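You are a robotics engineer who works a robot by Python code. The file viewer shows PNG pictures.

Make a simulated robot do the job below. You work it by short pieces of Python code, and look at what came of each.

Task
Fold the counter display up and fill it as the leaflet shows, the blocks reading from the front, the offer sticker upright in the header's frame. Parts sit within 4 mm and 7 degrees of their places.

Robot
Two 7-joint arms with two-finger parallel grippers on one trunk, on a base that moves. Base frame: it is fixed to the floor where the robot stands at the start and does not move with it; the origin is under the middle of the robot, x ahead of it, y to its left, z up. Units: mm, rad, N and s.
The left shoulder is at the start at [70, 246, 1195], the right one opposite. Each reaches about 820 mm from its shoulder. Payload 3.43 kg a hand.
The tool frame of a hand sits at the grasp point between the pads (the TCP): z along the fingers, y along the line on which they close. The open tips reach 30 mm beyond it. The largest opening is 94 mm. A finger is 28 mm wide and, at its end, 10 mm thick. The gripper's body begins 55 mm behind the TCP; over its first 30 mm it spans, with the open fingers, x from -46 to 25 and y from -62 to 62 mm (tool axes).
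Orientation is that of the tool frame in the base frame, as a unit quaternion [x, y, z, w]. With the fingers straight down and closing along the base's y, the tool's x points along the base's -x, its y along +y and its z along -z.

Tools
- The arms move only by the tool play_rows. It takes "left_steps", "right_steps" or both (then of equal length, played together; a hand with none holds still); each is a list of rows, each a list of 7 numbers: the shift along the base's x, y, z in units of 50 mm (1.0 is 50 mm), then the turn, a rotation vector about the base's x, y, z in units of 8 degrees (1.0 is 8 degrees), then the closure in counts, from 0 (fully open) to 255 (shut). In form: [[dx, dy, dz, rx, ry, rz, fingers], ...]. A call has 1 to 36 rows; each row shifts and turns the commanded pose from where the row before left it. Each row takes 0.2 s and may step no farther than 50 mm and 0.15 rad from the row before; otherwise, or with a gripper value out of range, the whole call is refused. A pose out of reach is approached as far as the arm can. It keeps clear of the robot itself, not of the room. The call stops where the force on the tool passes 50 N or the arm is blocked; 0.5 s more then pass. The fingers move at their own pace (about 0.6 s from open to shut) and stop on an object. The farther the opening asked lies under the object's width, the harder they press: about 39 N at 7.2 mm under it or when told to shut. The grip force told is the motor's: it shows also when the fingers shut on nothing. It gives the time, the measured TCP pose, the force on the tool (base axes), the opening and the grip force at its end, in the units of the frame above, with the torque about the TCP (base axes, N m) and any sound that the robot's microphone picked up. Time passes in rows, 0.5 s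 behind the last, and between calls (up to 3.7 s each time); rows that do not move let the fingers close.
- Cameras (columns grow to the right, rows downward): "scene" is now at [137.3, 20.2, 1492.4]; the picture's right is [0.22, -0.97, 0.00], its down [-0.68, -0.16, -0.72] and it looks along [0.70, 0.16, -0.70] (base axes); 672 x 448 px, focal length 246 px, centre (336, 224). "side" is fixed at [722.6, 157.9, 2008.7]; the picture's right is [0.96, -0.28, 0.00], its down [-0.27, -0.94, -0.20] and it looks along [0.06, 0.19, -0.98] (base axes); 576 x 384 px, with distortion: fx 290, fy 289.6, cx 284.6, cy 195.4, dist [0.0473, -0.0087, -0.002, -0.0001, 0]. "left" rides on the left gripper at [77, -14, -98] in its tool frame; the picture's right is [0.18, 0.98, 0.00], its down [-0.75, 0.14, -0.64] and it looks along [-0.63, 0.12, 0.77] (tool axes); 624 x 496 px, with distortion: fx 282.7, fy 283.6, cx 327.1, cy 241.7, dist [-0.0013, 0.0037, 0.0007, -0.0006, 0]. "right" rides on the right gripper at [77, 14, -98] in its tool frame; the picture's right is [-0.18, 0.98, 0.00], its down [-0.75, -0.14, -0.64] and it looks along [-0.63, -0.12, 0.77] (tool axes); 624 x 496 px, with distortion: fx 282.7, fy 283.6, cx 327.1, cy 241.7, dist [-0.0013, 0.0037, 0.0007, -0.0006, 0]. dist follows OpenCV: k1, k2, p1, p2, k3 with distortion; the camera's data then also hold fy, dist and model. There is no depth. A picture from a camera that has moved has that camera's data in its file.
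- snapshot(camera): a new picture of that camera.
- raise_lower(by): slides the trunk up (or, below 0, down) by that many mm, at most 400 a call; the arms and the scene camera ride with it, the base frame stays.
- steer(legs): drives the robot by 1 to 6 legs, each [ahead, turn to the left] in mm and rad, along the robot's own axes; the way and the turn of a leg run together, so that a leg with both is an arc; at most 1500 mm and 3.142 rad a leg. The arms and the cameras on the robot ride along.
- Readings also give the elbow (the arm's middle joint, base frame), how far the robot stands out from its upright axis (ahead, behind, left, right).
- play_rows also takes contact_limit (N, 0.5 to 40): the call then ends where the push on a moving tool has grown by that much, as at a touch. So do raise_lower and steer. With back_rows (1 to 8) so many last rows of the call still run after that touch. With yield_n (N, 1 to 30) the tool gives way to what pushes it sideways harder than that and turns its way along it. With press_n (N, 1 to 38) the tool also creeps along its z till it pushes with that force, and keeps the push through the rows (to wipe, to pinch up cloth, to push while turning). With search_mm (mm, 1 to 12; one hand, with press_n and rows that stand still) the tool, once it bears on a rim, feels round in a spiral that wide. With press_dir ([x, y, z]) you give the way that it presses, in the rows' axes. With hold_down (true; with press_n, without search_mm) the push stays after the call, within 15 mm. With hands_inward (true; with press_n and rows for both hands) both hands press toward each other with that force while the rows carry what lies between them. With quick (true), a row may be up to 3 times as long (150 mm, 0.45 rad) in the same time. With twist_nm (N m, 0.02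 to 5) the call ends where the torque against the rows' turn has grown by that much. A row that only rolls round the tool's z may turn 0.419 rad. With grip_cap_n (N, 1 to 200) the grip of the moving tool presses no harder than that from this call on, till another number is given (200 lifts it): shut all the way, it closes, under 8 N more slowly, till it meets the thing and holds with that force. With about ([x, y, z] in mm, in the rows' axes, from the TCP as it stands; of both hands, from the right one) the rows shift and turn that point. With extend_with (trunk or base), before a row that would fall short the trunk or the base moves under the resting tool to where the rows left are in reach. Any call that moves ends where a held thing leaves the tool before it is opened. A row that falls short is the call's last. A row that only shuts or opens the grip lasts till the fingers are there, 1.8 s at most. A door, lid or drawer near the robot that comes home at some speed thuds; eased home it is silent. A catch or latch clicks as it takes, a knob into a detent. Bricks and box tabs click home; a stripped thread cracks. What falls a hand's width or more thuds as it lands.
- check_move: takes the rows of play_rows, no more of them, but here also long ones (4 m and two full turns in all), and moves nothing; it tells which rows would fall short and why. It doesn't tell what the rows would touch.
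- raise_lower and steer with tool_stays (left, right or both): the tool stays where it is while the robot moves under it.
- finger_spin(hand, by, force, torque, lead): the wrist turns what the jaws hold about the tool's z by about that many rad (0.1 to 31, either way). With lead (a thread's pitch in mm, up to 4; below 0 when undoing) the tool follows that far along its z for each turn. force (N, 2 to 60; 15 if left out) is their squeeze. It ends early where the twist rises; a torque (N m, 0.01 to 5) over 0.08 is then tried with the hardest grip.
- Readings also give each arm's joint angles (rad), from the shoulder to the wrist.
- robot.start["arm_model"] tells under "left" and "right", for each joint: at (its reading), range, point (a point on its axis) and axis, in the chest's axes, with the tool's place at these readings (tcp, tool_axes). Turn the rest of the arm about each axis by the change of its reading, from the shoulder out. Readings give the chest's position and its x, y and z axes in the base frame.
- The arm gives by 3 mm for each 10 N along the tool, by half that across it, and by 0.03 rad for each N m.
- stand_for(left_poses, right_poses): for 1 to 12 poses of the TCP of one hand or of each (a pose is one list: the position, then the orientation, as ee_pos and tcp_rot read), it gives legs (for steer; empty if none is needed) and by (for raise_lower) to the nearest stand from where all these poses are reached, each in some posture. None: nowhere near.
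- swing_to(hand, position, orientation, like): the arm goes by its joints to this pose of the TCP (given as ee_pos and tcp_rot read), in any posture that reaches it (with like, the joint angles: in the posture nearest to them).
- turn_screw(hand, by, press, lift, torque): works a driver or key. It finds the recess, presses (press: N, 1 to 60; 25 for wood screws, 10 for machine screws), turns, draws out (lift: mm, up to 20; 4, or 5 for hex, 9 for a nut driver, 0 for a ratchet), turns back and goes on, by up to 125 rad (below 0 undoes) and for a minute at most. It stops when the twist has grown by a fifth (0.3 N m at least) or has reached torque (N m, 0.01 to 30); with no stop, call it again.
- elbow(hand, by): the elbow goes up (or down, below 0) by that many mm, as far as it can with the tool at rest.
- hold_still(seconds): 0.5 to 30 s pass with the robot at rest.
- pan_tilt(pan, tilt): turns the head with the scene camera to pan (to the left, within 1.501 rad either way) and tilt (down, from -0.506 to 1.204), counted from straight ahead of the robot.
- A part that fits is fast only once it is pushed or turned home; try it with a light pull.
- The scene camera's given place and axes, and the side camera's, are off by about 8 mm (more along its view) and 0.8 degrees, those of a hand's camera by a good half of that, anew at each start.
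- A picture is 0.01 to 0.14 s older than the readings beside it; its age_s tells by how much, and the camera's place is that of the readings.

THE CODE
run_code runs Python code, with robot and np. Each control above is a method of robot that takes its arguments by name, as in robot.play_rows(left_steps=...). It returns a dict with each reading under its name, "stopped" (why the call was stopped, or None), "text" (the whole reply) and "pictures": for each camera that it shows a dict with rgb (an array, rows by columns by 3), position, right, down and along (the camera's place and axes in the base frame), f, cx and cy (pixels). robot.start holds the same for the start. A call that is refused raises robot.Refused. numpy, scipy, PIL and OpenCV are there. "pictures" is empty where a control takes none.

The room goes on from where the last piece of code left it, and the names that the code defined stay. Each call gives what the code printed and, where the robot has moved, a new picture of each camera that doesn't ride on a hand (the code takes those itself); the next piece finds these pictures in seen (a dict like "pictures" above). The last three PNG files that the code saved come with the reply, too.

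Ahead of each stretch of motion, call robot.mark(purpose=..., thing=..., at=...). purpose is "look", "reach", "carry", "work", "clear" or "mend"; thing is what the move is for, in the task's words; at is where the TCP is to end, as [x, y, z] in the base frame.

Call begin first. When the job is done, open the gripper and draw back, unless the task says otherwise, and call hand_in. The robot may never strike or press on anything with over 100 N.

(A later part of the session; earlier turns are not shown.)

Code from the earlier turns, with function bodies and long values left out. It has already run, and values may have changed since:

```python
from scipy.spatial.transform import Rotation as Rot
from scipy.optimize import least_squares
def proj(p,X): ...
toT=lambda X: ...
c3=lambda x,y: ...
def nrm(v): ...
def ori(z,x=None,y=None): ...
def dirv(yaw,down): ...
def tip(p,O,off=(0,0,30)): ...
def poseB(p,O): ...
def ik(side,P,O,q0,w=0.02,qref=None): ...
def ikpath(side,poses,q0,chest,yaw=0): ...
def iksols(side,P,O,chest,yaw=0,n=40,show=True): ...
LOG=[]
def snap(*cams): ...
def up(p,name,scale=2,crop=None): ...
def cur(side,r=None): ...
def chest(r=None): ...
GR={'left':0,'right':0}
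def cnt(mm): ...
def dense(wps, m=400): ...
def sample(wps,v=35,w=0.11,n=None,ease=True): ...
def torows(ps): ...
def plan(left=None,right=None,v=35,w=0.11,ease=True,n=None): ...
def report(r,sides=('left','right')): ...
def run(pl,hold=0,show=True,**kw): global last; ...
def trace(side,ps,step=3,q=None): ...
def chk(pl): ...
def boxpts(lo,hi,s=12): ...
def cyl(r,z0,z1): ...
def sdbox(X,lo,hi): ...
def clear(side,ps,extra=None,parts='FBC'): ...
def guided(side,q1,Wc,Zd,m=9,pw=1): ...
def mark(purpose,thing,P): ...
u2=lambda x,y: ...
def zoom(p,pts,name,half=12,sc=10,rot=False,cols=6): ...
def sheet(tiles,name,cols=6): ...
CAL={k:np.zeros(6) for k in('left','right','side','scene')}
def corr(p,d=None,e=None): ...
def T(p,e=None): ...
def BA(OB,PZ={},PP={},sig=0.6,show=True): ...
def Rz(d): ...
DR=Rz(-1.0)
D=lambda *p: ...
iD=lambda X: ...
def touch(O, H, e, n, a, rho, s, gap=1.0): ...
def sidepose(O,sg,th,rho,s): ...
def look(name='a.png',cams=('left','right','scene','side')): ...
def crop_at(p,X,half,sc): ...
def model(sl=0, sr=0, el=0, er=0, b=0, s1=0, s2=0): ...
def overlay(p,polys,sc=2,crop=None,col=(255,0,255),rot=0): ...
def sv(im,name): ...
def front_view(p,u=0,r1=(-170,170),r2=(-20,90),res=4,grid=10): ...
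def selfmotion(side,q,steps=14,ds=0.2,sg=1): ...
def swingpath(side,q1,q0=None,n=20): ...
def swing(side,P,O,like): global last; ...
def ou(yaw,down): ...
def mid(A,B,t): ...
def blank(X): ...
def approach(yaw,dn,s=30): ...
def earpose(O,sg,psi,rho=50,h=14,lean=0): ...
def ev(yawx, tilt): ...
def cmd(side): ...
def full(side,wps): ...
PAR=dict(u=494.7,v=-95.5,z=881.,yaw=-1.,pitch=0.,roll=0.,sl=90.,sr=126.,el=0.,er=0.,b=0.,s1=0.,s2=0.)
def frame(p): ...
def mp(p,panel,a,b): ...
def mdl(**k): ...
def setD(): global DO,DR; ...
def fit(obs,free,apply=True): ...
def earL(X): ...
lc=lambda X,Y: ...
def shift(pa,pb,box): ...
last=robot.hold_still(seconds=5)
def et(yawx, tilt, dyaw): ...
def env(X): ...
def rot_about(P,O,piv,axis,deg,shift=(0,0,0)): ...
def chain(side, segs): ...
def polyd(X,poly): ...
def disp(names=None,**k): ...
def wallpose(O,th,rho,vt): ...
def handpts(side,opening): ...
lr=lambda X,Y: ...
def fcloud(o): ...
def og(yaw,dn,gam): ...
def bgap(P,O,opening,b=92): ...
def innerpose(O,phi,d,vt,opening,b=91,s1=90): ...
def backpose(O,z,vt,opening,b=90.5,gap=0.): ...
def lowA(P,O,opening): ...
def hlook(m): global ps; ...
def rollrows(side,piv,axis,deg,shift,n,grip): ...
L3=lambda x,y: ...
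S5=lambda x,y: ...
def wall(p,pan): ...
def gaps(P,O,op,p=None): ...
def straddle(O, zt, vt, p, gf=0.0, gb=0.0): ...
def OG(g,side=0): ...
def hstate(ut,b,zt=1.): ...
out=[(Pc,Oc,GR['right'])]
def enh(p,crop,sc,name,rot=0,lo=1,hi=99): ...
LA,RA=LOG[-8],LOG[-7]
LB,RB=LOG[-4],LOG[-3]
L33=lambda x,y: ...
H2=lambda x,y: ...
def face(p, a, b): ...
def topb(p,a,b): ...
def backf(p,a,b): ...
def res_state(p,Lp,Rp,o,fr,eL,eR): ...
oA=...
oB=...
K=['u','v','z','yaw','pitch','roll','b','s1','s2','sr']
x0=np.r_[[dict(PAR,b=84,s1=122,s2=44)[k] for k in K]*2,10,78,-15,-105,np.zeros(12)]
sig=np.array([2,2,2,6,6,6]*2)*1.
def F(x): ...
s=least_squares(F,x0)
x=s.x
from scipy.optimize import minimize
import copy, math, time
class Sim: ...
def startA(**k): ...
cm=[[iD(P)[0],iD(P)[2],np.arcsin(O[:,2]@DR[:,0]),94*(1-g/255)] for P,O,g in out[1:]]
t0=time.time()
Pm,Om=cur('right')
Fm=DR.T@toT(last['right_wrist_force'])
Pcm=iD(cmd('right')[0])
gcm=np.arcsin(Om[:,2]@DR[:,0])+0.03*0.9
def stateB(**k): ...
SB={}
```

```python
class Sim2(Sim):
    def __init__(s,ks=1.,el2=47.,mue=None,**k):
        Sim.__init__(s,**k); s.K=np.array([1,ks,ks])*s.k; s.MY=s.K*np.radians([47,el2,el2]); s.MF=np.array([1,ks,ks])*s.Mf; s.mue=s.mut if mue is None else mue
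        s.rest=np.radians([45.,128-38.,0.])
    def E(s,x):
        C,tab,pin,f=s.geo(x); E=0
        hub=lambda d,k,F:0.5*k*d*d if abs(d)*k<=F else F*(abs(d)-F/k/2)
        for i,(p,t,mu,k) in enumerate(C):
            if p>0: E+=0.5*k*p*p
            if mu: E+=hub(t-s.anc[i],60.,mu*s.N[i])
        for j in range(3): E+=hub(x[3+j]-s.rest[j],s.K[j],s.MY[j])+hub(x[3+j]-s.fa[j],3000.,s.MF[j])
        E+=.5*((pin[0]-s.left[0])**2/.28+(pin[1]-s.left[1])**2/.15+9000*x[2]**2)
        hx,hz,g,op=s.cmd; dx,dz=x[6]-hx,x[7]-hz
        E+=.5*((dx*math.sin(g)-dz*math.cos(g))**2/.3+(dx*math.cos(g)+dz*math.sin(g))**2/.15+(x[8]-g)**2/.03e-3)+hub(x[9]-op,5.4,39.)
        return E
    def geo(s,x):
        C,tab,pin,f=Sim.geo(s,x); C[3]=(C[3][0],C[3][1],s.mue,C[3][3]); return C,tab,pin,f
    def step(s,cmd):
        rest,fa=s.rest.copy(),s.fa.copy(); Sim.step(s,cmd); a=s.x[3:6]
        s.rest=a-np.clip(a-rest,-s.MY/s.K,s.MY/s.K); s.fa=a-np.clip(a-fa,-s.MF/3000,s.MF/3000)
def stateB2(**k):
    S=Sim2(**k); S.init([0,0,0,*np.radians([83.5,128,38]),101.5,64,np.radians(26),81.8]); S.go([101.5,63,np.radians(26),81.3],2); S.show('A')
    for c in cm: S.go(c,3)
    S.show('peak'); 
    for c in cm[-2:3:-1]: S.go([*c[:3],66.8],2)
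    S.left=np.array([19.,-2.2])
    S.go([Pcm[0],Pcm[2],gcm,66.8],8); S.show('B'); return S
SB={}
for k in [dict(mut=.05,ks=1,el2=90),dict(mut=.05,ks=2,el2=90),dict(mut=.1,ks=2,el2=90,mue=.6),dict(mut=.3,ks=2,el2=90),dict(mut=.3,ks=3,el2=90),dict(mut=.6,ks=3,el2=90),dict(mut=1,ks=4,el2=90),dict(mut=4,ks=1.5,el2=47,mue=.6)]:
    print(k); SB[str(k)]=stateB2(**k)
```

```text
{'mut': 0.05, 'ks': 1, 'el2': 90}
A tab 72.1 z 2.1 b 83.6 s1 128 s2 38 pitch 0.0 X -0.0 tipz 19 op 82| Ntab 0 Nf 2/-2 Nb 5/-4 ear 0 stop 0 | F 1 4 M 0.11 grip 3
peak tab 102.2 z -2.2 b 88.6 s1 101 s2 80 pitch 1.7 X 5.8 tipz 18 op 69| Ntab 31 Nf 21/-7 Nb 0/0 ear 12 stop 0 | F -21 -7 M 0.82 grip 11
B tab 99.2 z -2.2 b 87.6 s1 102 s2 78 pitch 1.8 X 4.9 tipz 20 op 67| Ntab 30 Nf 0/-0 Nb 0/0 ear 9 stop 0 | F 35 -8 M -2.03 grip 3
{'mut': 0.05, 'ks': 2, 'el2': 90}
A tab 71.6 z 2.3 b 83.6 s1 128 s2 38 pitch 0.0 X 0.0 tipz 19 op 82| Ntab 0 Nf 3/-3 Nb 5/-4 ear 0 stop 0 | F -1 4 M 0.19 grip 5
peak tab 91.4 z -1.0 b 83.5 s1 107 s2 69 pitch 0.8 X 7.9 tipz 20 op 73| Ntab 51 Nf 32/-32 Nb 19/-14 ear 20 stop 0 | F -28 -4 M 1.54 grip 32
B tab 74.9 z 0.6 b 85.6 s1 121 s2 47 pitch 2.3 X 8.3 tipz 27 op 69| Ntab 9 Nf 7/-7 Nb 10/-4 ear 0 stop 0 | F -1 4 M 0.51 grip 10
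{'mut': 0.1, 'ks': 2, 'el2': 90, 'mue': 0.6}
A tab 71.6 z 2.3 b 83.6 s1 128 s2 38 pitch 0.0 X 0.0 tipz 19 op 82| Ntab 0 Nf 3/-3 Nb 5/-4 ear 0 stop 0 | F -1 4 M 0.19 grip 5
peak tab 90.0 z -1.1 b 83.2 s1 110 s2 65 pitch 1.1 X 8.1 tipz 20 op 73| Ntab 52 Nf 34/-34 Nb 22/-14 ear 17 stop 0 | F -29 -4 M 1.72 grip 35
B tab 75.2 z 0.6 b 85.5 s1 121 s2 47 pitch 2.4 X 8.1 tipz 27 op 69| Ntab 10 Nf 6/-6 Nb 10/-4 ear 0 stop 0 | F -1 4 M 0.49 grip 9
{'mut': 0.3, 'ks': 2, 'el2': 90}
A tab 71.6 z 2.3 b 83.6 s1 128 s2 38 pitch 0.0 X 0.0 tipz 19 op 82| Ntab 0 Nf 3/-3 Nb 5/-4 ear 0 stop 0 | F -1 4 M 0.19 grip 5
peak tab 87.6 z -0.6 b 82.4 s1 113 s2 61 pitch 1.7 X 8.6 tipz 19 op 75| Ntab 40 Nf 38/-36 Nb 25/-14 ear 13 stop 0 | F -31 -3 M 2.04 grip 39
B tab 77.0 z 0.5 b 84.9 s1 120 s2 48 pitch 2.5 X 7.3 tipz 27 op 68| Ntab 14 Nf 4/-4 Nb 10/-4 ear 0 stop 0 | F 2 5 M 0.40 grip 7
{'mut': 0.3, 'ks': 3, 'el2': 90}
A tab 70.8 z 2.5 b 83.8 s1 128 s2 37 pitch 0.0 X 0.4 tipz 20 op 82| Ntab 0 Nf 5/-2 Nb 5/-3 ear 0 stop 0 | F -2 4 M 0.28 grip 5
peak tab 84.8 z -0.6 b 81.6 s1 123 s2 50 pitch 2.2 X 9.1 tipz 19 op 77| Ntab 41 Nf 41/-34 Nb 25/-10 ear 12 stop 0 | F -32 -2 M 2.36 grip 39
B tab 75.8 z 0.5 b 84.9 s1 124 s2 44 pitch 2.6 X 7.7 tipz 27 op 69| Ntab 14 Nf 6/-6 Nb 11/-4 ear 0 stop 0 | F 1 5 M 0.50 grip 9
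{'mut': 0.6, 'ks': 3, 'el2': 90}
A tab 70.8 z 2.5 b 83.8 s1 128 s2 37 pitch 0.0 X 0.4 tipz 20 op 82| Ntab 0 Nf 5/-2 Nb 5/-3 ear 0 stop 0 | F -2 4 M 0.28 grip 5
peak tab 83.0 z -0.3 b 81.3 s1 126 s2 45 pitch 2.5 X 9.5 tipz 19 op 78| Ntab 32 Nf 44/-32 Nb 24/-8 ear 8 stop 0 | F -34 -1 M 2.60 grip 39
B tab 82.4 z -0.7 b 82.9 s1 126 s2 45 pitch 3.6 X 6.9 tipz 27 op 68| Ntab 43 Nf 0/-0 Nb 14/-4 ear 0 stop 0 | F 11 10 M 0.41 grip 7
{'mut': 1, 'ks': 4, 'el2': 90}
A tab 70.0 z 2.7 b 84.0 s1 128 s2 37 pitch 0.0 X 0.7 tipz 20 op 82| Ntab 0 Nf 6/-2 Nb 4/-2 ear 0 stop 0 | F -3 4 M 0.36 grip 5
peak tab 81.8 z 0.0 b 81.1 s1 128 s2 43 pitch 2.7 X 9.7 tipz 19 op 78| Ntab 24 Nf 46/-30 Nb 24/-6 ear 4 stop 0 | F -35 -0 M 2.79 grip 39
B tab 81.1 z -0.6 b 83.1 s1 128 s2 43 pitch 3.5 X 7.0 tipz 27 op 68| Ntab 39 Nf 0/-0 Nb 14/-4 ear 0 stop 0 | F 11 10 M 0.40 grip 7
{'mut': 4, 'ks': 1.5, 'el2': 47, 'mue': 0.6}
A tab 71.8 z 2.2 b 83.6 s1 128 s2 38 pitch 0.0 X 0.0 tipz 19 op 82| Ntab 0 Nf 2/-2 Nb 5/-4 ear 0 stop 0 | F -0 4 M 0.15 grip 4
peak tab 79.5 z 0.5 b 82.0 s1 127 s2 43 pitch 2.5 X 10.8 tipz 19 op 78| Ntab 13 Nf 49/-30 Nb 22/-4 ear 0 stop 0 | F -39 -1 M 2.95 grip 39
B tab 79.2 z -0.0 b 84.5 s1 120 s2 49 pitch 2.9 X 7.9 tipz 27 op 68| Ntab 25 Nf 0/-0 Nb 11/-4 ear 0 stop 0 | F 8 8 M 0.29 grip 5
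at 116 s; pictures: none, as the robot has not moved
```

```python
import io, contextlib
MODS=[dict(mut=.05,ks=2,el2=90),dict(mut=.15,ks=2.3,el2=90,mue=.6),dict(mut=.3,ks=2,el2=90),dict(mut=.2,ks=3,el2=90,muf=1.2)]
with contextlib.redirect_stdout(io.StringIO()): BS=[stateB2(**k) for k in MODS]
def tryit(wps,verbose=False,models=None):
    res=[]
    for S0 in (models or BS):
        S=copy.deepcopy(S0); pk=0; pm=0; pn=0; done=None; c0=np.array(S.cmd)
        for w,n in wps:
            a=np.array(S.cmd); to=c0+[w[0],w[1],np.radians(w[2]),0]; to[3]=w[3]
            for i in range(1,n+1):
                S.step(a+(to-a)*i/n); F,M,g=S.wrench(); pk=max(pk,np.hypot(*F)); pm=max(pm,abs(np.degrees(S.x[2]))); pn=max(pn,S.N[1]); tab=S.geo(S.x)[1]
                if verbose: S.show(np.round(S.cmd-c0,1))
                if tab[0]>=99.2: done=np.round(S.cmd-c0,1); break
                if pk>55: break
            if done is not None or pk>55: break
        res.append('%s tab %.0f F %.0f Nf %.0f pitch %.1f'%('IN' if done is not None else '--',tab[0],pk,pn,pm))
    return ' | '.join(res)
t0=time.time()
for nm,w in {
 'shut, push y':[((9,4,0,45),6),((30,10,0,30),10)],
 'shut, push level':[((10,1,0,45),6),((32,1,0,30),10)],
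 'shut, push down':[((10,-2,0,45),6),((32,-5,0,30),10)],
 'low,push':[((0,-4,3,76),4),((14,-4,8,55),6),((36,-2,12,40),10)],
 'to vertical':[((7,2,-3,45),6),((24,5,-10,20),10)],
 }.items(): print(nm,tryit(w),round(time.time()-t0))
```

```text
shut, push y IN tab 102 F 28 Nf 32 pitch 3.7 | -- tab 88 F 49 Nf 52 pitch 4.2 | -- tab 87 F 49 Nf 51 pitch 4.3 | -- tab 86 F 49 Nf 50 pitch 4.3 4
shut, push level IN tab 102 F 21 Nf 29 pitch 2.9 | -- tab 89 F 44 Nf 53 pitch 3.0 | -- tab 87 F 45 Nf 54 pitch 2.9 | -- tab 86 F 45 Nf 51 pitch 3.0 8
shut, push down IN tab 102 F 21 Nf 28 pitch 2.4 | -- tab 89 F 45 Nf 54 pitch 2.3 | -- tab 87 F 45 Nf 55 pitch 2.4 | -- tab 86 F 45 Nf 53 pitch 2.3 12
low,push IN tab 102 F 17 Nf 25 pitch 2.4 | IN tab 103 F 54 Nf 56 pitch 2.7 | -- tab 95 F 53 Nf 58 pitch 2.9 | -- tab 91 F 54 Nf 60 pitch 3.0 18
to vertical IN tab 102 F 24 Nf 33 pitch 2.8 | -- tab 85 F 29 Nf 39 pitch 2.9 | -- tab 85 F 29 Nf 39 pitch 2.7 | -- tab 84 F 28 Nf 36 pitch 2.8 23
at 116 s; pictures: none, as the robot has not moved
```

```python
import os; print(os.cpu_count())
def palm(S):
    X,Z,P,b,s1,s2,hx,hz,g,op=S.x; t1=np.array([106.5+117.5*np.cos(b),117.5*np.sin(b)]); t2=t1+7*np.array([np.cos(b+s1),np.sin(b+s1)])
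    R=np.array([[np.cos(P),-np.sin(P)],[np.sin(P),np.cos(P)]]); zt=np.array([np.sin(g),-np.cos(g)])
    return min((R@t+[X,Z]-[hx,hz])@zt for t in(t1,t2))+55-1.5
def score(S0,wps,verbose=False):
    S=copy.deepcopy(S0); pk=pm=pn=0; pen=0; c0=np.array(S.cmd); best=0; done=False
    for w,n in wps:
        a=np.array(S.cmd); to=c0+[w[0],w[1],np.radians(w[2]),0]; to[3]=w[3]
        for i in range(1,n+1):
            S.step(a+(to-a)*i/n); F,M,g=S.wrench(); C,tab,pin,f=S.geo(S.x)
            pk=max(pk,np.hypot(*F)); pm=max(pm,abs(np.degrees(S.x[2]))); pn=max(pn,S.N[1]); best=max(best,tab[0])
            pen=max(pen,3-palm(S),9.5-f[1],S.x[9]-92)
            if verbose: S.show(str(np.round((S.cmd-c0)*[1,1,57.3,0]+[0,0,0,S.cmd[3]],1))+' palm %.0f'%palm(S))
            if tab[0]>=99.2: done=True; break
            if pk>60: break
        if done or pk>60: break
    return pk+.3*pn+2*max(0,pm-4)+5*pen+(0 if done else 10+3*(99.2-best)),done,pk
def mk(x): return [((x[0],x[1],x[2],x[3]),3),((x[4],x[5],x[6],x[7]),5),((x[8],x[9],x[10],x[11]),7)]
xb=np.array([-3,-8,4,88, 14,-8,9,62, 36,-2,13,45.]); 
print(score(BS[2],mk(xb),True))
```

```text
2
[-1.  -2.7  1.3 73.9] palm 14 tab 74.4 z 0.6 b 85.5 s1 123 s2 44 pitch 1.9 X 7.3 tipz 23 op 74| Ntab 9 Nf 3/3 Nb 4/0 ear 0 stop 0 | F 1 6 M 0.35 grip 2
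[-2.  -5.3  2.7 80.9] palm 14 tab 72.1 z 0.9 b 86.0 s1 124 s2 42 pitch 1.2 X 7.4 tipz 19 op 81| Ntab 2 Nf 3/3 Nb 3/-1 ear 0 stop 0 | F -0 5 M 0.23 grip 1
[-3. -8.  4. 88.] palm 14 tab 70.4 z 1.5 b 86.1 s1 124 s2 41 pitch 0.9 X 7.4 tipz 14 op 88| Ntab 0 Nf 3/3 Nb 2/-1 ear 0 stop 0 | F -1 6 M 0.19 grip 1
[ 0.4 -8.   5.  82.8] palm 14 tab 73.6 z 0.7 b 85.5 s1 125 s2 42 pitch 1.2 X 8.0 tipz 15 op 85| Ntab 7 Nf 9/-9 Nb 13/-8 ear 0 stop 0 | F -4 7 M 0.56 grip 12
[ 3.8 -8.   6.  77.6] palm 14 tab 76.2 z 0.3 b 85.0 s1 124 s2 44 pitch 1.5 X 8.9 tipz 17 op 82| Ntab 18 Nf 17/-17 Nb 22/-12 ear 0 stop 0 | F -8 10 M 1.10 grip 23
[ 7.2 -8.   7.  72.4] palm 13 tab 79.1 z -0.2 b 84.7 s1 121 s2 48 pitch 1.7 X 9.8 tipz 18 op 78| Ntab 29 Nf 24/-24 Nb 31/-16 ear 0 stop 0 | F -11 12 M 1.58 grip 32
[10.6 -8.   8.  67.2] palm 13 tab 82.9 z -0.5 b 84.5 s1 116 s2 56 pitch 1.7 X 10.5 tipz 19 op 75| Ntab 38 Nf 29/-29 Nb 36/-20 ear 0 stop 0 | F -14 14 M 1.90 grip 39
[14. -8.  9. 62.] palm 12 tab 85.4 z -0.8 b 83.7 s1 115 s2 58 pitch 1.9 X 11.3 tipz 19 op 75| Ntab 44 Nf 33/-27 Nb 35/-17 ear 0 stop 0 | F -17 13 M 2.14 grip 39
[17.1 -7.1  9.6 59.6] palm 12 tab 87.3 z -0.9 b 83.1 s1 114 s2 60 pitch 2.1 X 12.6 tipz 19 op 75| Ntab 47 Nf 36/-28 Nb 33/-15 ear 2 stop 0 | F -21 10 M 2.24 grip 39
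[20.3 -6.3 10.1 57.1] palm 12 tab 88.3 z -1.0 b 83.2 s1 112 s2 62 pitch 2.0 X 14.6 tipz 19 op 75| Ntab 49 Nf 39/-29 Nb 30/-14 ear 6 stop 0 | F -26 6 M 2.31 grip 39
[23.4 -5.4 10.7 54.7] palm 12 tab 89.2 z -1.0 b 83.3 s1 111 s2 64 pitch 2.0 X 16.5 tipz 19 op 75| Ntab 51 Nf 42/-30 Nb 27/-12 ear 10 stop 0 | F -31 2 M 2.37 grip 39
[26.6 -4.6 11.3 52.3] palm 12 tab 90.1 z -1.1 b 83.4 s1 110 s2 66 pitch 2.0 X 18.4 tipz 19 op 74| Ntab 53 Nf 45/-32 Nb 23/-11 ear 14 stop 0 | F -36 -2 M 2.42 grip 39
[29.7 -3.7 11.9 49.9] palm 11 tab 91.1 z -1.2 b 83.5 s1 108 s2 67 pitch 2.1 X 20.3 tipz 19 op 74| Ntab 54 Nf 48/-33 Nb 20/-10 ear 19 stop 0 | F -42 -6 M 2.46 grip 39
[32.9 -2.9 12.4 47.4] palm 11 tab 92.1 z -1.2 b 83.6 s1 107 s2 69 pitch 2.0 X 22.2 tipz 19 op 74| Ntab 56 Nf 51/-35 Nb 17/-9 ear 23 stop 0 | F -47 -10 M 2.50 grip 39
[36. -2. 13. 45.] palm 11 tab 93.2 z -1.3 b 83.8 s1 106 s2 71 pitch 2.0 X 23.8 tipz 19 op 74| Ntab 58 Nf 54/-36 Nb 14/-9 ear 28 stop 0 | F -53 -14 M 2.52 grip 39
(np.float64(98.89335255787515), False, np.float64(54.563212277996534))
at 116 s; pictures: none, as the robot has not moved
```

```python
def stateB3(**k):
    S=Sim2(**k); S.rest=np.radians([40.,128-44.,0.]); S.init([0,0,0,*np.radians([83.5,128,38]),101.5,64,np.radians(26),81.8]); S.go([101.5,63,np.radians(26),81.3],2); S.show('A')
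    for c in cm:
        if S.go(c,3,stop=33): break
    S.show('peak'); 
    S.left=np.array([19.,-2.2])
    S.go([Pcm[0]+2,Pcm[2],gcm,66.8],10); S.show('B'); return S
M3=[dict(mut=.15,My=400.,Mf=40.),dict(mut=.3,My=400.,Mf=40.),dict(mut=.6,My=400.,Mf=40.),dict(mut=1.,My=400.,Mf=40.),dict(mut=.3,My=400.,Mf=40.,muf=.6),dict(mut=.2,My=500.,Mf=50.,muf=1.)]
B3=[]
for k in M3: print(k); B3.append(stateB3(**k))
```

```text
{'mut': 0.15, 'My': 400.0, 'Mf': 40.0}
A tab 71.7 z 2.5 b 83.3 s1 128 s2 38 pitch 0.2 X -0.0 tipz 20 op 82| Ntab 0 Nf 3/-1 Nb 6/-2 ear 0 stop 0 | F 1 5 M 0.28 grip 4
peak tab 93.8 z -0.3 b 84.2 s1 95 s2 82 pitch 0.2 X 7.5 tipz 20 op 72| Ntab 31 Nf 28/-28 Nb 14/-12 ear 21 stop 0 | F -27 -6 M 1.20 grip 27
B tab 78.1 z 1.4 b 85.6 s1 104 s2 65 pitch 2.1 X 9.4 tipz 27 op 68| Ntab 0 Nf 2/-2 Nb 7/-3 ear 0 stop 0 | F 2 4 M 0.26 grip 5
{'mut': 0.3, 'My': 400.0, 'Mf': 40.0}
A tab 71.7 z 2.5 b 83.3 s1 128 s2 38 pitch 0.2 X -0.0 tipz 20 op 82| Ntab 0 Nf 3/-1 Nb 6/-2 ear 0 stop 0 | F 1 5 M 0.28 grip 4
peak tab 92.1 z -0.2 b 83.7 s1 98 s2 79 pitch 0.7 X 7.8 tipz 20 op 72| Ntab 29 Nf 31/-31 Nb 18/-13 ear 18 stop 0 | F -28 -5 M 1.45 grip 31
B tab 78.7 z 1.3 b 85.2 s1 106 s2 64 pitch 2.1 X 8.8 tipz 27 op 68| Ntab 0 Nf 2/-2 Nb 7/-3 ear 0 stop 0 | F 2 4 M 0.27 grip 5
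{'mut': 0.6, 'My': 400.0, 'Mf': 40.0}
A tab 71.7 z 2.5 b 83.3 s1 128 s2 38 pitch 0.2 X -0.0 tipz 20 op 82| Ntab 0 Nf 3/-1 Nb 6/-2 ear 0 stop 0 | F 1 5 M 0.28 grip 4
peak tab 89.6 z -0.0 b 83.0 s1 102 s2 73 pitch 1.2 X 8.3 tipz 20 op 74| Ntab 25 Nf 36/-36 Nb 23/-15 ear 13 stop 0 | F -30 -3 M 1.82 grip 37
B tab 89.2 z -0.2 b 83.5 s1 103 s2 72 pitch 2.9 X 7.9 tipz 27 op 68| Ntab 30 Nf 0/-0 Nb 10/-3 ear 2 stop 0 | F 8 7 M 0.29 grip 5
{'mut': 1.0, 'My': 400.0, 'Mf': 40.0}
A tab 71.7 z 2.5 b 83.3 s1 128 s2 38 pitch 0.2 X -0.0 tipz 20 op 82| Ntab 0 Nf 3/-1 Nb 6/-2 ear 0 stop 0 | F 1 5 M 0.28 grip 4
peak tab 85.8 z 0.1 b 81.9 s1 112 s2 61 pitch 2.0 X 9.0 tipz 19 op 76| Ntab 23 Nf 42/-33 Nb 25/-11 ear 7 stop 0 | F -32 -1 M 2.34 grip 39
B tab 85.3 z -0.1 b 82.9 s1 112 s2 61 pitch 3.1 X 7.5 tipz 27 op 68| Ntab 26 Nf 0/-0 Nb 12/-4 ear 0 stop 0 | F 9 8 M 0.33 grip 6
{'mut': 0.3, 'My': 400.0, 'Mf': 40.0, 'muf': 0.6}
A tab 71.7 z 2.5 b 83.3 s1 128 s2 38 pitch 0.2 X -0.0 tipz 20 op 82| Ntab 0 Nf 3/-1 Nb 6/-2 ear 0 stop 0 | F 1 5 M 0.29 grip 4
peak tab 91.1 z -0.4 b 83.5 s1 102 s2 74 pitch 1.0 X 7.9 tipz 21 op 72| Ntab 36 Nf 34/-21 Nb 14/-5 ear 16 stop 0 | F -28 -2 M 1.80 grip 27
B tab 78.6 z 1.0 b 85.3 s1 109 s2 61 pitch 2.1 X 8.8 tipz 27 op 68| Ntab 0 Nf 2/-1 Nb 6/-2 ear 0 stop 0 | F 2 4 M 0.28 grip 5
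{'mut': 0.2, 'My': 500.0, 'Mf': 50.0, 'muf': 1.0}
A tab 71.5 z 2.7 b 83.1 s1 127 s2 38 pitch 0.3 X -0.0 tipz 20 op 82| Ntab 0 Nf 4/-0 Nb 6/-2 ear 0 stop 0 | F 1 5 M 0.36 grip 5
peak tab 91.3 z -0.4 b 83.3 s1 102 s2 74 pitch 0.9 X 7.9 tipz 20 op 73| Ntab 34 Nf 33/-33 Nb 20/-14 ear 20 stop 0 | F -28 -4 M 1.59 grip 33
B tab 77.9 z 1.4 b 85.0 s1 108 s2 61 pitch 2.3 X 9.1 tipz 27 op 68| Ntab 0 Nf 3/-3 Nb 9/-3 ear 0 stop 0 | F 2 5 M 0.34 grip 7
at 116 s; pictures: none, as the robot has not moved
```

```python
def wr(n=4,sides=('left','right')):
    global last
    A={s:[] for s in sides}
    for i in range(n):
        last=robot.hold_still(seconds=0.5)
        for s in sides: A[s].append(np.r_[toT(last[s+'_mean force']) if s+'_mean force' in last else toT(last[s+'_wrist_force']),toT(last[s+'_wrist_torque']),last[s+'_gripper_force'],last[s+'_opening']])
    return {s:np.array(A[s]) for s in sides}
W=wr(2)
np.set_printoptions(precision=2,suppress=True)
for s in W: print(s,W[s])
np.set_printoptions(precision=1,suppress=True)
def hand2(pic):
    return cur('right',pic['state']),pic['state']['right_opening']
def F(x):
    pa=dict(PAR,**dict(zip(K,x[:10]))); pb=dict(PAR,**dict(zip(K,x[10:20]))); eL=x[24:30]; eR=x[30:36]; c=[]
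    for p,pic in((pa,RA),(pb,RB)):
        (P,O),op=hand2(pic); f=P+O@[0,-op/2,29.5]; H=face(p,0,0); e=nrm(face(p,100,0)-H); n=np.cross(frame(p)[1][:,1],e); n*=np.sign(n[0]); c.append((f-H)@n*1.)
        t=backf(p,117.5,-65); c.append(((t-P)@O[:,1]-(op/2-1.5))*.7)
    return np.r_[res_state(pa,LA,RA,oA,x[20:24],eL,eR),res_state(pb,LB,RB,oB,x[20:24],eL,eR),x[24:]/sig*1.5,(x[2]-881.)/1.,x[4]/1,x[5]/.5,c]
s=least_squares(F,x0); x=s.x
print(np.round(s.fun,1)); print(dict(zip(K,x[:10].round(1).tolist()))); print(dict(zip(K,x[10:20].round(1).tolist()))); print(x[20:24],x[24:])
for xx in (x[:10],x[10:20]):
    p=dict(PAR,**dict(zip(K,xx))); o,Rm=frame(p); print([(Rm.T@(mp(p,'s2',a,0)-o)).round(1) for a in (0,115.5,118.5)])
XF=x.copy()
ps=look(); enh(ps['left'],(260,50,370,240),7,'a.png',rot=-1,hi=70); enh(LA,(260,50,370,240),7,'b.png',rot=-1,hi=70)
```

```text
left [[-1.4  -0.14  0.27 -0.05 -0.36 -0.05 38.6   6.5 ]
 [-1.11 -0.86  0.24 -0.03 -0.32 -0.05 39.4   6.5 ]]
right [[ 1.52 -0.1  11.59  0.18  1.03  0.06 13.1  69.1 ]
 [ 1.41 -0.12 11.62  0.22  1.06  0.04 12.3  69.  ]]
[-0.9  0.4 -0.3 -0.3  1.4 -0.6  0.4  1.1 -0.1  0.2 -1.   0.5 -0.8  0.5 -0.3 -0.   0.1 -0.2 -0.1 -1.  -0.1  0.2 -0.2  1.3 -0.5  0.2 -0.4 -0.8  0.4 -1.  -0.7
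 -0.1 -1.9  0.5  0.2  0.4  0.5  0.2  0.1 -0.  -0.3  0.6 -0.8 -1.   2.2  0.3 -0.2 -0.4 -0.2 -0.4  0.8  0.2 -0.2  0.1 -0.   0.4 -0.1 -0.9  0.1  0.3 -0.7  0.4
 -1.1 -0.4 -0.1  0.4  0.3  0.3  0.4  0.7  0.1 -0.3  1.5 -1.2 -0.2  0.  -0.6 -0.5  0.5 -0.1  0.2 -0.8 -1.1  0.5]
{'u': 490.4, 'v': -99.2, 'z': 880.5, 'yaw': -2.1, 'pitch': 0.5, 'roll': -0.1, 'b': 81.5, 's1': 131.3, 's2': 35.5, 'sr': 84.8}
{'u': 499.4, 'v': -98.9, 'z': 879.2, 'yaw': -1.2, 'pitch': 2.8, 'roll': 0.2, 'b': 83.0, 's1': 119.0, 's2': 49.9, 'sr': 85.0}
[   8.    83.3  -24.3 -108.3] [ 0.6  0.4  0.4  1.6  2.8  0.5 -0.4  2.  -1.6 -0.7  0.1 -2.6]
[array([117.9,   0. , 112.4]), array([75.2,  0. ,  5.1]), array([74.1,  0. ,  2.3])]
[array([114.3,   0. , 114. ]), array([78.4,  0. ,  4.2]), array([77.5, -0. ,  1.4])]
at 117 s; pictures: scene, side, a.png, b.png
```

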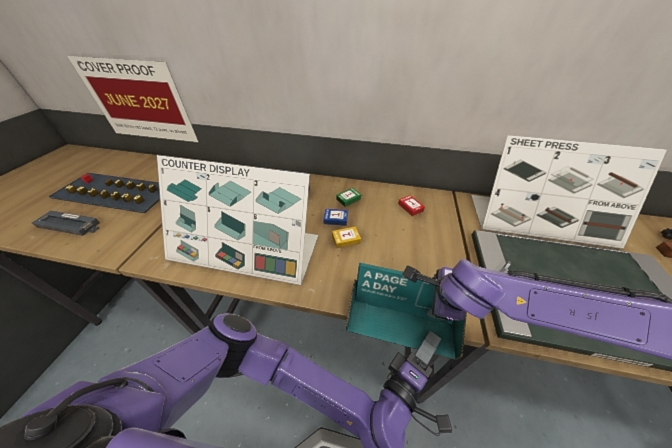

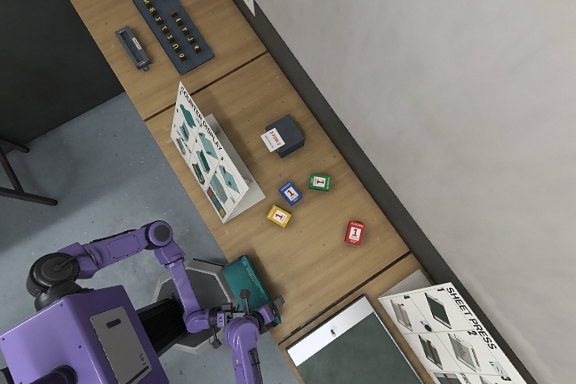

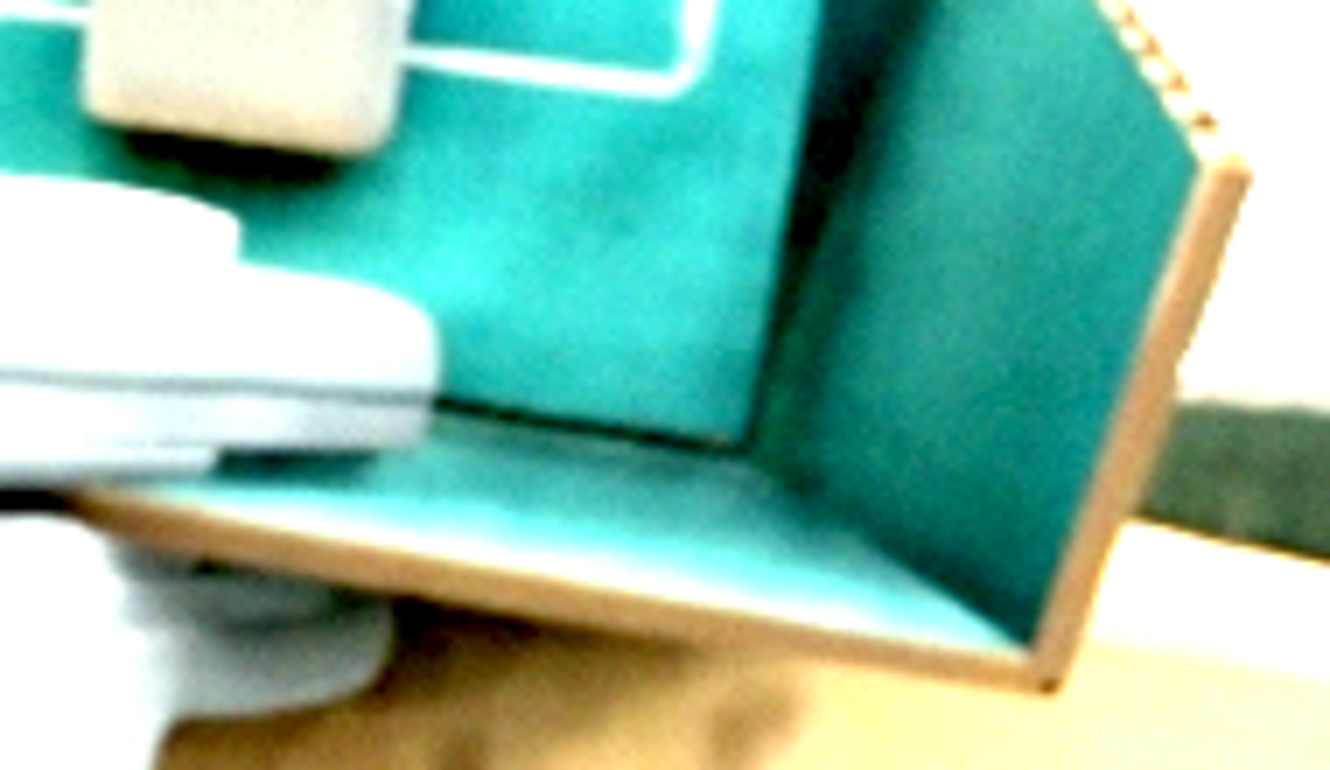

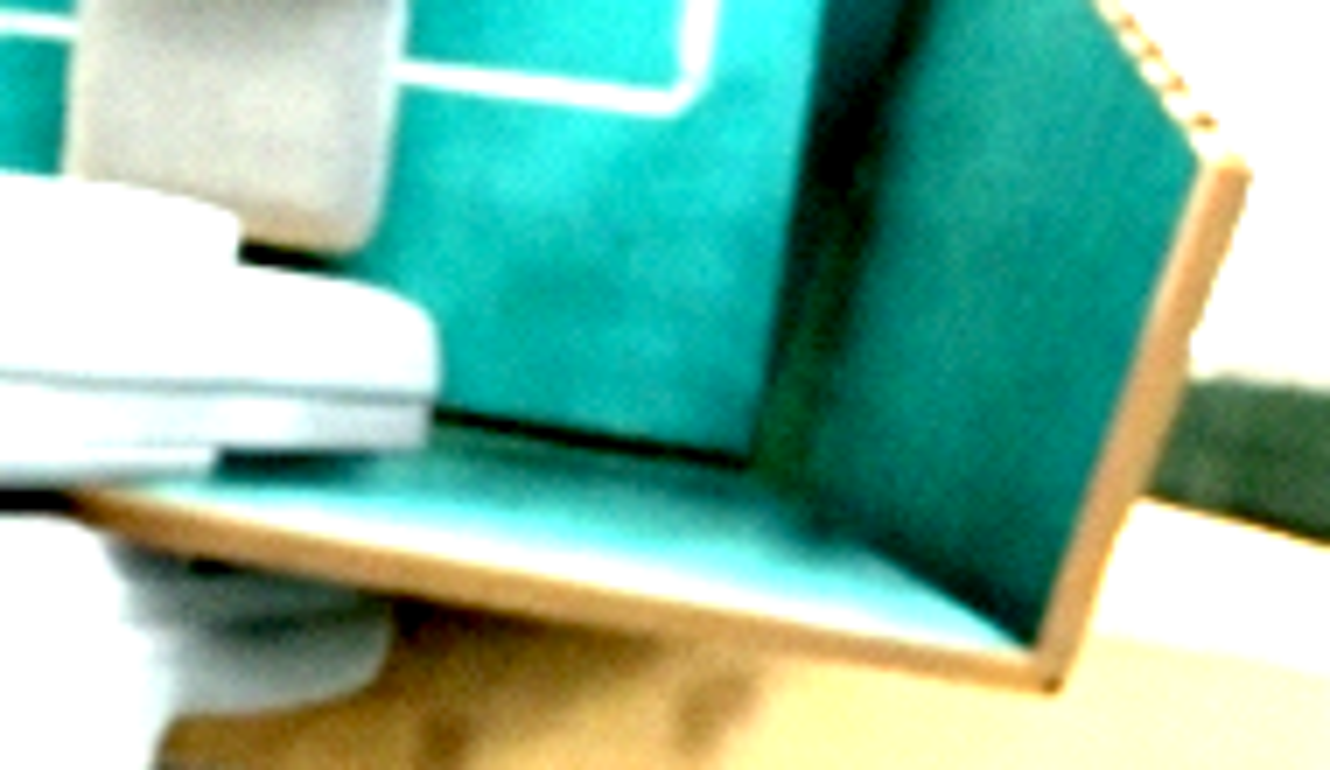

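```python
pA_=dict(PAR,**dict(zip(K,XF[:10]))); pB_=dict(PAR,**dict(zip(K,XF[10:20])))
oA_=mp(pA_,'base',0,-66); print(oA_, iD(oA_))
OFF=np.array([-iD(oA_)[0],0.8,0,0]); print(OFF)
class Sim3(Sim2):
    ue=102.5
    def geo(s,x):
        C,tab,pin,f=Sim2.geo(s,x); a=x[3]+x[4]+x[5]; C[3]=(C[3][0]+(102.5-s.ue)*-math.sin(a),)+C[3][1:]; return C,tab,pin,f
def stateB4(ue=102.5,verbose=True,**k):
    S=Sim3(**k); S.ue=ue; S.edge=58.; S.rest=np.radians([38.,131-46.,-4.]); S.init([0,0,0,*np.radians([81.5,131,35.5]),101.5+OFF[0],65,np.radians(25.5),81.8]); S.go(np.array([101.5,63,np.radians(26),81.3])+OFF,2)
    if verbose: S.show('A')
    for i,c in enumerate(cm):
        if S.go(np.array(c)+OFF,3,stop=33): break
    if verbose: S.show('peak row %d'%(i+1))
    S.left=np.array([19.,-1.2])
    S.go(np.array([Pcm[0],Pcm[2],gcm,66.8])+OFF,10)
    if verbose: S.show('B')
    return S
for k in [dict(mut=1,My=200.),dict(mut=1,My=300.,Mf=30.),dict(mut=1,My=400.,Mf=40.),dict(mut=1,My=400.,Mf=40.,ue=100.),dict(mut=.6,My=400.,Mf=40.,ue=100.),dict(mut=.8,My=400.,Mf=40.,muf=.5),dict(mut=.3,My=400.,Mf=40.,ue=100.),dict(mut=.3,My=600.,Mf=60.),dict(mut=.5,My=400.,Mf=40.,muf=.3)]:
    print(k); stateB4(kt=60.,**k)
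print('real: A Fz 5.3 M .4 grip 3 | B tab 77.5 b 83 s1 119 pitch 2.3 F 1.5 11.6 M 1.04 grip 12.7 op 69.1')
```

```text
[ 488.  -165.2  880.6] [ -4.5 -65.2  -0.9]
[4.5 0.8 0.  0. ]
{'mut': 1, 'My': 200.0}
A tab 76.1 z 1.7 b 81.3 s1 131 s2 37 pitch 0.0 X -0.0 tipz 20 op 82| Ntab 0 Nf 2/2 Nb 2/-1 ear 0 stop 0 | F 0 4 M 0.15 grip 1
peak row 8 tab 87.3 z 0.7 b 81.9 s1 103 s2 71 pitch 0.5 X 9.3 tipz 20 op 75| Ntab 17 Nf 34/-26 Nb 11/-6 ear 13 stop 0 | F -33 -7 M 1.63 grip 27
B tab 86.9 z 0.6 b 83.0 s1 102 s2 72 pitch 2.1 X 7.6 tipz 27 op 67| Ntab 23 Nf 0/-0 Nb 8/-1 ear 0 stop 0 | F 6 5 M 0.24 grip 4
{'mut': 1, 'My': 300.0, 'Mf': 30.0}
A tab 75.7 z 1.9 b 81.1 s1 131 s2 36 pitch 0.1 X -0.0 tipz 20 op 82| Ntab 0 Nf 3/2 Nb 2/-0 ear 0 stop 0 | F 0 5 M 0.24 grip 1
peak row 8 tab 84.2 z 0.7 b 81.0 s1 114 s2 58 pitch 1.1 X 9.4 tipz 20 op 77| Ntab 18 Nf 37/-31 Nb 17/-8 ear 11 stop 0 | F -34 -5 M 1.96 grip 32
B tab 83.7 z 0.6 b 81.9 s1 113 s2 59 pitch 2.4 X 7.0 tipz 27 op 68| Ntab 25 Nf 0/-0 Nb 10/-2 ear 0 stop 0 | F 8 7 M 0.31 grip 5
{'mut': 1, 'My': 400.0, 'Mf': 40.0}
A tab 75.4 z 2.1 b 81.0 s1 131 s2 36 pitch 0.1 X -0.0 tipz 21 op 82| Ntab 0 Nf 4/3 Nb 3/0 ear 0 stop 0 | F 0 5 M 0.32 grip 2
peak row 7 tab 82.1 z 0.7 b 80.5 s1 122 s2 49 pitch 1.4 X 9.4 tipz 20 op 78| Ntab 18 Nf 39/-34 Nb 20/-9 ear 10 stop 0 | F -33 -4 M 2.10 grip 36
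B tab 81.7 z 0.6 b 81.3 s1 122 s2 49 pitch 2.8 X 7.1 tipz 27 op 68| Ntab 26 Nf 3/-3 Nb 14/-4 ear 0 stop 0 | F 8 7 M 0.51 grip 9
{'mut': 1, 'My': 400.0, 'Mf': 40.0, 'ue': 100.0}
A tab 75.4 z 2.1 b 81.0 s1 131 s2 36 pitch 0.1 X -0.0 tipz 21 op 82| Ntab 0 Nf 4/3 Nb 3/0 ear 0 stop 0 | F 0 5 M 0.32 grip 2
peak row 7 tab 79.6 z 0.7 b 81.6 s1 125 s2 44 pitch 0.9 X 9.5 tipz 20 op 78| Ntab 16 Nf 37/-34 Nb 18/-9 ear 13 stop 0 | F -34 -5 M 1.95 grip 34
B tab 79.2 z 0.6 b 82.2 s1 125 s2 45 pitch 2.6 X 8.1 tipz 27 op 69| Ntab 21 Nf 6/-6 Nb 14/-4 ear 2 stop 0 | F 4 6 M 0.62 grip 11
{'mut': 0.6, 'My': 400.0, 'Mf': 40.0, 'ue': 100.0}
A tab 75.4 z 2.1 b 81.0 s1 131 s2 36 pitch 0.1 X -0.0 tipz 21 op 82| Ntab 0 Nf 4/3 Nb 3/0 ear 0 stop 0 | F 0 5 M 0.32 grip 2
peak row 7 tab 81.7 z 0.7 b 81.9 s1 118 s2 53 pitch 0.7 X 9.5 tipz 20 op 78| Ntab 20 Nf 36/-31 Nb 15/-8 ear 18 stop 0 | F -34 -6 M 1.83 grip 31
B tab 81.3 z 0.6 b 82.5 s1 117 s2 53 pitch 2.3 X 7.8 tipz 28 op 68| Ntab 26 Nf 2/-2 Nb 11/-3 ear 6 stop 0 | F 6 6 M 0.39 grip 7
{'mut': 0.8, 'My': 400.0, 'Mf': 40.0, 'muf': 0.5}
A tab 75.5 z 2.1 b 80.9 s1 131 s2 36 pitch 0.3 X 0.0 tipz 20 op 82| Ntab 0 Nf 4/1 Nb 4/-0 ear 0 stop 0 | F 0 4 M 0.33 grip 3
peak row 7 tab 81.1 z 0.6 b 80.4 s1 128 s2 43 pitch 1.8 X 9.5 tipz 21 op 77| Ntab 24 Nf 42/-21 Nb 14/0 ear 9 stop 0 | F -34 -1 M 2.48 grip 30
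B tab 80.6 z 0.5 b 81.2 s1 126 s2 44 pitch 3.1 X 7.3 tipz 27 op 69| Ntab 28 Nf 5/-3 Nb 14/-2 ear 0 stop 0 | F 6 7 M 0.67 grip 10
{'mut': 0.3, 'My': 400.0, 'Mf': 40.0, 'ue': 100.0}
A tab 75.4 z 2.1 b 81.0 s1 131 s2 36 pitch 0.1 X -0.0 tipz 21 op 82| Ntab 0 Nf 4/3 Nb 3/0 ear 0 stop 0 | F 0 5 M 0.32 grip 2
peak row 7 tab 84.3 z 0.6 b 82.4 s1 110 s2 63 pitch 0.3 X 9.5 tipz 21 op 76| Ntab 24 Nf 34/-28 Nb 11/-7 ear 24 stop 0 | F -34 -7 M 1.62 grip 28
B tab 80.4 z 0.9 b 83.6 s1 112 s2 58 pitch 1.9 X 8.5 tipz 28 op 68| Ntab 6 Nf 3/-3 Nb 9/-3 ear 0 stop 0 | F 3 4 M 0.37 grip 7
{'mut': 0.3, 'My': 600.0, 'Mf': 60.0}
A tab 74.9 z 2.5 b 80.6 s1 131 s2 36 pitch 0.4 X -0.0 tipz 21 op 82| Ntab 0 Nf 5/4 Nb 4/1 ear 0 stop 0 | F 0 6 M 0.48 grip 2
peak row 8 tab 83.7 z 0.5 b 80.4 s1 119 s2 53 pitch 1.3 X 9.3 tipz 20 op 77| Ntab 29 Nf 38/-33 Nb 20/-9 ear 20 stop 0 | F -33 -4 M 2.05 grip 35
B tab 79.6 z 0.9 b 82.4 s1 120 s2 50 pitch 2.4 X 8.0 tipz 28 op 69| Ntab 8 Nf 5/-5 Nb 13/-4 ear 0 stop 0 | F 3 6 M 0.57 grip 10
{'mut': 0.5, 'My': 400.0, 'Mf': 40.0, 'muf': 0.3}
A tab 75.5 z 2.2 b 80.8 s1 131 s2 36 pitch 0.3 X 0.0 tipz 20 op 82| Ntab 0 Nf 4/1 Nb 4/-1 ear 0 stop 0 | F 0 4 M 0.33 grip 3
peak row 8 tab 81.5 z 0.5 b 80.4 s1 128 s2 43 pitch 0.1 X 8.8 tipz 26 op 75| Ntab 32 Nf 44/-13 Nb 13/4 ear 12 stop 0 | F -33 5 M 2.65 grip 26
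B tab 81.0 z 0.5 b 81.3 s1 124 s2 46 pitch 2.5 X 7.1 tipz 29 op 68| Ntab 30 Nf 2/-1 Nb 15/-5 ear 0 stop 0 | F 9 11 M 0.49 grip 9
real: A Fz 5.3 M .4 grip 3 | B tab 77.5 b 83 s1 119 pitch 2.3 F 1.5 11.6 M 1.04 grip 12.7 op 69.1
at 117 s; pictures: none, as the robot has not moved
```

```python
def fstep(S,tgt,dg=0.,n=12,lim=2.5,verbose=False):
    g0=S.cmd[2]; F0,M0,gr0=S.wrench()
    for i in range(n):
        t=min(1,(i+1)/(n*.6)); F,M,g=S.wrench(); c=np.array(S.cmd); T_=np.array([*F0,gr0])*(1-t)+np.array(tgt)*t
        c[0]-=np.clip((T_[0]-F[0])*.4,-lim,lim); c[1]-=np.clip((T_[1]-F[1])*.3,-lim,lim)
        c[3]=S.x[9]-T_[2]/5.4-(1.5 if T_[2]>=39 else 0); c[2]=g0+np.radians(dg)*(i+1)/n
        S.step(c)
        if verbose: S.show(np.round(c*[1,1,57.3,1],1))
        if S.geo(S.x)[1][0]>=99.2: return True
MM=[dict(mut=1,My=400.,Mf=40.,ue=101.),dict(mut=.6,My=450.,Mf=45.,ue=101.)]
B4=[stateB4(kt=60.,verbose=False,**k) for k in MM]
for S0 in B4:
    S=copy.deepcopy(S0); c=np.array(S.cmd); S.go(c+[-5,-8,np.radians(3),22],5); S.show('prep'); print(np.round(S.cmd*np.array([1,1,57.3,1]),1))
    for cyc in range(3):
        fstep(S,(14,26,24),n=16); S.show('lever '+str(np.round(S.cmd*np.array([1,1,57.3,1]),1)))
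        if fstep(S,(-22,6,39),n=20): S.show('IN'); break
        S.show('push  '+str(np.round(S.cmd*np.array([1,1,57.3,1]),1)))
```

```text
prep tab 80.2 z 0.7 b 81.7 s1 124 s2 47 pitch 1.7 X 7.0 tipz 15 op 90| Ntab 20 Nf 0/0 Nb 12/-4 ear 1 stop 0 | F 9 10 M 0.27 grip 6
[106.7  61.6  29.8  88.8]
lever [107.2  61.1  29.8  66.7] tab 80.2 z 0.3 b 86.5 s1 107 s2 64 pitch 0.8 X 7.0 tipz 25 op 70| Ntab 44 Nf 3/-3 Nb 29/-18 ear 0 stop 0 | F 12 27 M 0.59 grip 17
push  [125.9  65.9  29.8  57.8] tab 84.4 z 0.7 b 82.8 s1 107 s2 65 pitch 0.9 X 14.0 tipz 27 op 67| Ntab 18 Nf 35/-32 Nb 30/-17 ear 3 stop 0 | F -22 6 M 1.97 grip 39
lever [104.5  65.1  29.8  52.3] tab 84.0 z -0.0 b 90.8 s1 88 s2 85 pitch 1.5 X 8.7 tipz 32 op 56| Ntab 61 Nf 5/-5 Nb 31/-20 ear 0 stop 3 | F 12 28 M 0.78 grip 19
push  [125.1  69.5  29.8  46.7] tab 89.9 z 0.6 b 85.1 s1 91 s2 84 pitch 1.3 X 14.2 tipz 32 op 55| Ntab 22 Nf 39/-27 Nb 30/-15 ear 1 stop 0 | F -22 6 M 2.16 grip 39
lever [103.4  68.5  29.8  43.7] tab 89.5 z -0.1 b 91.1 s1 83 s2 92 pitch 2.7 X 7.8 tipz 36 op 48| Ntab 64 Nf 7/-7 Nb 34/-20 ear 0 stop 12 | F 13 27 M 1.01 grip 22
push  [120.3  72.3  29.8  39. ] tab 90.0 z 0.5 b 88.5 s1 84 s2 91 pitch 1.9 X 14.4 tipz 36 op 48| Ntab 29 Nf 43/-21 Nb 30/-12 ear 0 stop 0 | F -22 6 M 2.36 grip 39
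prep tab 81.7 z 0.6 b 81.9 s1 119 s2 52 pitch 1.6 X 7.1 tipz 15 op 90| Ntab 26 Nf 0/0 Nb 12/-4 ear 5 stop 0 | F 8 10 M 0.26 grip 6
[106.7  61.6  29.8  88.8]
lever [109.8  60.6  29.8  68.2] tab 81.7 z 0.2 b 84.7 s1 110 s2 61 pitch 0.8 X 7.0 tipz 24 op 72| Ntab 46 Nf 4/-4 Nb 30/-18 ear 0 stop 0 | F 13 27 M 0.66 grip 18
push  [126.2  65.   29.8  60. ] tab 83.8 z 0.6 b 82.4 s1 111 s2 61 pitch 0.7 X 13.9 tipz 26 op 69| Ntab 23 Nf 34/-33 Nb 31/-18 ear 7 stop 0 | F -22 6 M 1.89 grip 39
lever [107.3  64.   29.8  57.3] tab 83.4 z 0.0 b 88.5 s1 96 s2 76 pitch 1.3 X 8.8 tipz 29 op 61| Ntab 60 Nf 5/-5 Nb 31/-19 ear 0 stop 0 | F 12 27 M 0.77 grip 19
push  [125.9  67.8  29.8  51.4] tab 88.0 z 0.5 b 84.0 s1 98 s2 77 pitch 1.0 X 14.0 tipz 30 op 60| Ntab 27 Nf 37/-30 Nb 30/-16 ear 5 stop 0 | F -22 6 M 2.04 grip 39
lever [104.9  66.7  29.8  47.8] tab 87.6 z -0.2 b 90.8 s1 86 s2 88 pitch 1.9 X 8.5 tipz 34 op 51| Ntab 70 Nf 6/-6 Nb 32/-20 ear 0 stop 4 | F 12 28 M 0.89 grip 20
push  [124.6  71.   29.8  42.5] tab 92.0 z 0.4 b 86.0 s1 89 s2 88 pitch 1.6 X 14.3 tipz 35 op 51| Ntab 34 Nf 41/-24 Nb 30/-13 ear 2 stop 0 | F -22 6 M 2.27 grip 39
at 117 s; pictures: none, as the robot has not moved
```

```python
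MM=[dict(mut=1,My=400.,Mf=40.,ue=100.),dict(mut=1.2,My=200.,Mf=20.,ue=100.,muf=.8)]
B4=[stateB4(kt=60.,verbose=True,**k) for k in MM]
def seq(S0,incs,show=True):
    S=copy.deepcopy(S0)
    for (du,dz,dg,op,n) in incs:
        c=np.array(S.cmd); to=c+[du,dz,np.radians(dg),0]; to[3]=op; S.go(to,n)
        if show: S.show('palm %.0f'%palm(S))
    return S
for S0 in B4:
    print(); seq(S0,[(-7,-7,3,84,5),(-8,-5,3,80,6),(-3,-1,0,78,4)])
```

```text
A tab 75.4 z 2.1 b 81.0 s1 131 s2 36 pitch 0.1 X -0.0 tipz 21 op 82| Ntab 0 Nf 4/3 Nb 3/0 ear 0 stop 0 | F 0 5 M 0.32 grip 2
peak row 7 tab 79.6 z 0.7 b 81.6 s1 125 s2 44 pitch 0.9 X 9.5 tipz 20 op 78| Ntab 16 Nf 37/-34 Nb 18/-9 ear 13 stop 0 | F -34 -5 M 1.95 grip 34
B tab 79.2 z 0.6 b 82.2 s1 125 s2 45 pitch 2.6 X 8.1 tipz 27 op 69| Ntab 21 Nf 6/-6 Nb 14/-4 ear 2 stop 0 | F 4 6 M 0.62 grip 11
A tab 76.2 z 1.7 b 81.3 s1 131 s2 37 pitch 0.1 X 0.0 tipz 20 op 82| Ntab 0 Nf 2/1 Nb 2/-1 ear 0 stop 0 | F 0 3 M 0.16 grip 1
peak row 7 tab 82.2 z 0.7 b 82.3 s1 114 s2 57 pitch 0.7 X 9.6 tipz 20 op 77| Ntab 15 Nf 36/-26 Nb 11/-5 ear 12 stop 0 | F -34 -6 M 1.82 grip 27
B tab 81.8 z 0.7 b 83.1 s1 113 s2 59 pitch 2.2 X 8.0 tipz 27 op 68| Ntab 17 Nf 2/-1 Nb 8/-2 ear 0 stop 0 | F 4 4 M 0.33 grip 5

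palm 16 tab 79.1 z 0.5 b 82.7 s1 124 s2 45 pitch 2.2 X 6.8 tipz 18 op 86| Ntab 30 Nf 0/0 Nb 17/-6 ear 0 stop 0 | F 12 14 M 0.38 grip 9
palm 13 tab 79.1 z 0.1 b 89.4 s1 98 s2 72 pitch 1.2 X 6.8 tipz 17 op 83| Ntab 55 Nf 0/0 Nb 29/-16 ear 0 stop 0 | F 16 29 M 0.44 grip 15
palm 12 tab 79.1 z 0.0 b 90.8 s1 93 s2 77 pitch 1.4 X 6.7 tipz 18 op 81| Ntab 60 Nf 0/-0 Nb 34/-20 ear 0 stop 5 | F 19 35 M 0.49 grip 17

palm 13 tab 81.7 z 0.6 b 84.6 s1 108 s2 64 pitch 1.5 X 7.6 tipz 17 op 85| Ntab 23 Nf 0/0 Nb 11/-5 ear 0 stop 0 | F 7 9 M 0.23 grip 6
palm 11 tab 81.7 z 0.4 b 90.9 s1 86 s2 86 pitch 0.8 X 7.5 tipz 16 op 82| Ntab 33 Nf 0/0 Nb 24/-15 ear 0 stop 8 | F 12 25 M 0.31 grip 12
palm 11 tab 81.7 z 0.4 b 91.3 s1 85 s2 87 pitch 1.5 X 7.4 tipz 17 op 81| Ntab 34 Nf 0/-0 Nb 33/-19 ear 0 stop 20 | F 18 33 M 0.50 grip 16
at 117 s; pictures: none, as the robot has not moved
```

```python
def incs(lst,side='right'):
    P,O=cur(side); out=[(P,O,GR[side])]
    for du,dz,dg,op,n in lst:
        P0,O0,g0=out[-1]
        for t in np.linspace(0,1,n+1)[1:]:
            out.append((P0+(DR[:,0]*du+np.array([0,0,dz]))*t,Rot.from_rotvec(-DR[:,1]*np.radians(dg)*t).as_matrix()@O0,g0+(cnt(op)-g0)*t))
    return {side:out}
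def forces(W=None):
    P,O=cur('right'); F=toT(last['right_wrist_force']); M=toT(last['right_wrist_torque'])@DR[:,1]*1000; g=last['right_gripper_force']; op=last['right_opening']
    Fy,Fz=F@O[:,1],F@O[:,2]; by=g+Fy/2; fy=Fy-by
    for zt in(-38,):
        fz=(-M-30*fy-zt*by+op/2*Fz)/op; bz=Fz-fz
        f=-(O[:,1]*fy+O[:,2]*fz); b=-(O[:,1]*by+O[:,2]*bz); print('on wall: front',(DR.T@f)[[0,2]],'top',(DR.T@b)[[0,2]])
pl=incs([(-6,-6,3,83,3),(-8,-5,3,80,4)]); print(np.degrees(np.arcsin(pl['right'][-1][1][:,2]@DR[:,0])))
mark('work','header (draw its top upright so the spine turns)',pl['right'][-1][0])
r=run(pl,hold=2); forces()
ps=look(); m=mdl(**dict(pB_,b=89,s1=90,s2=78))
sv(overlay(ps['right'],m,2),'c.png'); sv(overlay(ps['left'],m,3,(130,0,400,330),rot=-1),'a.png')
```

```text
31.390161824825668
t 119.1 stopped: None
  left TCP [ 510.4 -161.4  880.4] tip [ 536.7 -175.8  881.2] z [0.877, -0.48, 0.026] x [-0.48, -0.877, -0.015] F [-2.9  1.7  0.1] M [-0.03, -0.28, -0.01] open 6.5 gf 39.2 q [0.75, 0.16, 1.26, 1.68, 2.6, -1.52, -2.45]
  right TCP [ 589.2 -168.   946.9] tip [ 605.3 -168.3  921.6] z [0.536, -0.012, -0.844] x [0.041, 0.999, 0.012] F [ 8.9 -5.2 22. ] M [0.15, 0.7, 0.11] open 82.3 gf 12.6 q [1.78, 0.86, 1.06, 2.26, 0.45, 1.41, -0.32]
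  >> left_mean force: [-3.72, 0.93, 0.02]
  >> right_mean force: [9.68, -3.09, 21.55]
  >> right joints allow a turn about the tool's z of: [4.538, -4.363]
on wall: front [ 4.6 -2. ] top [-13.8 -20.1]
at 119 s; pictures: scene, side, c.png, a.png
```

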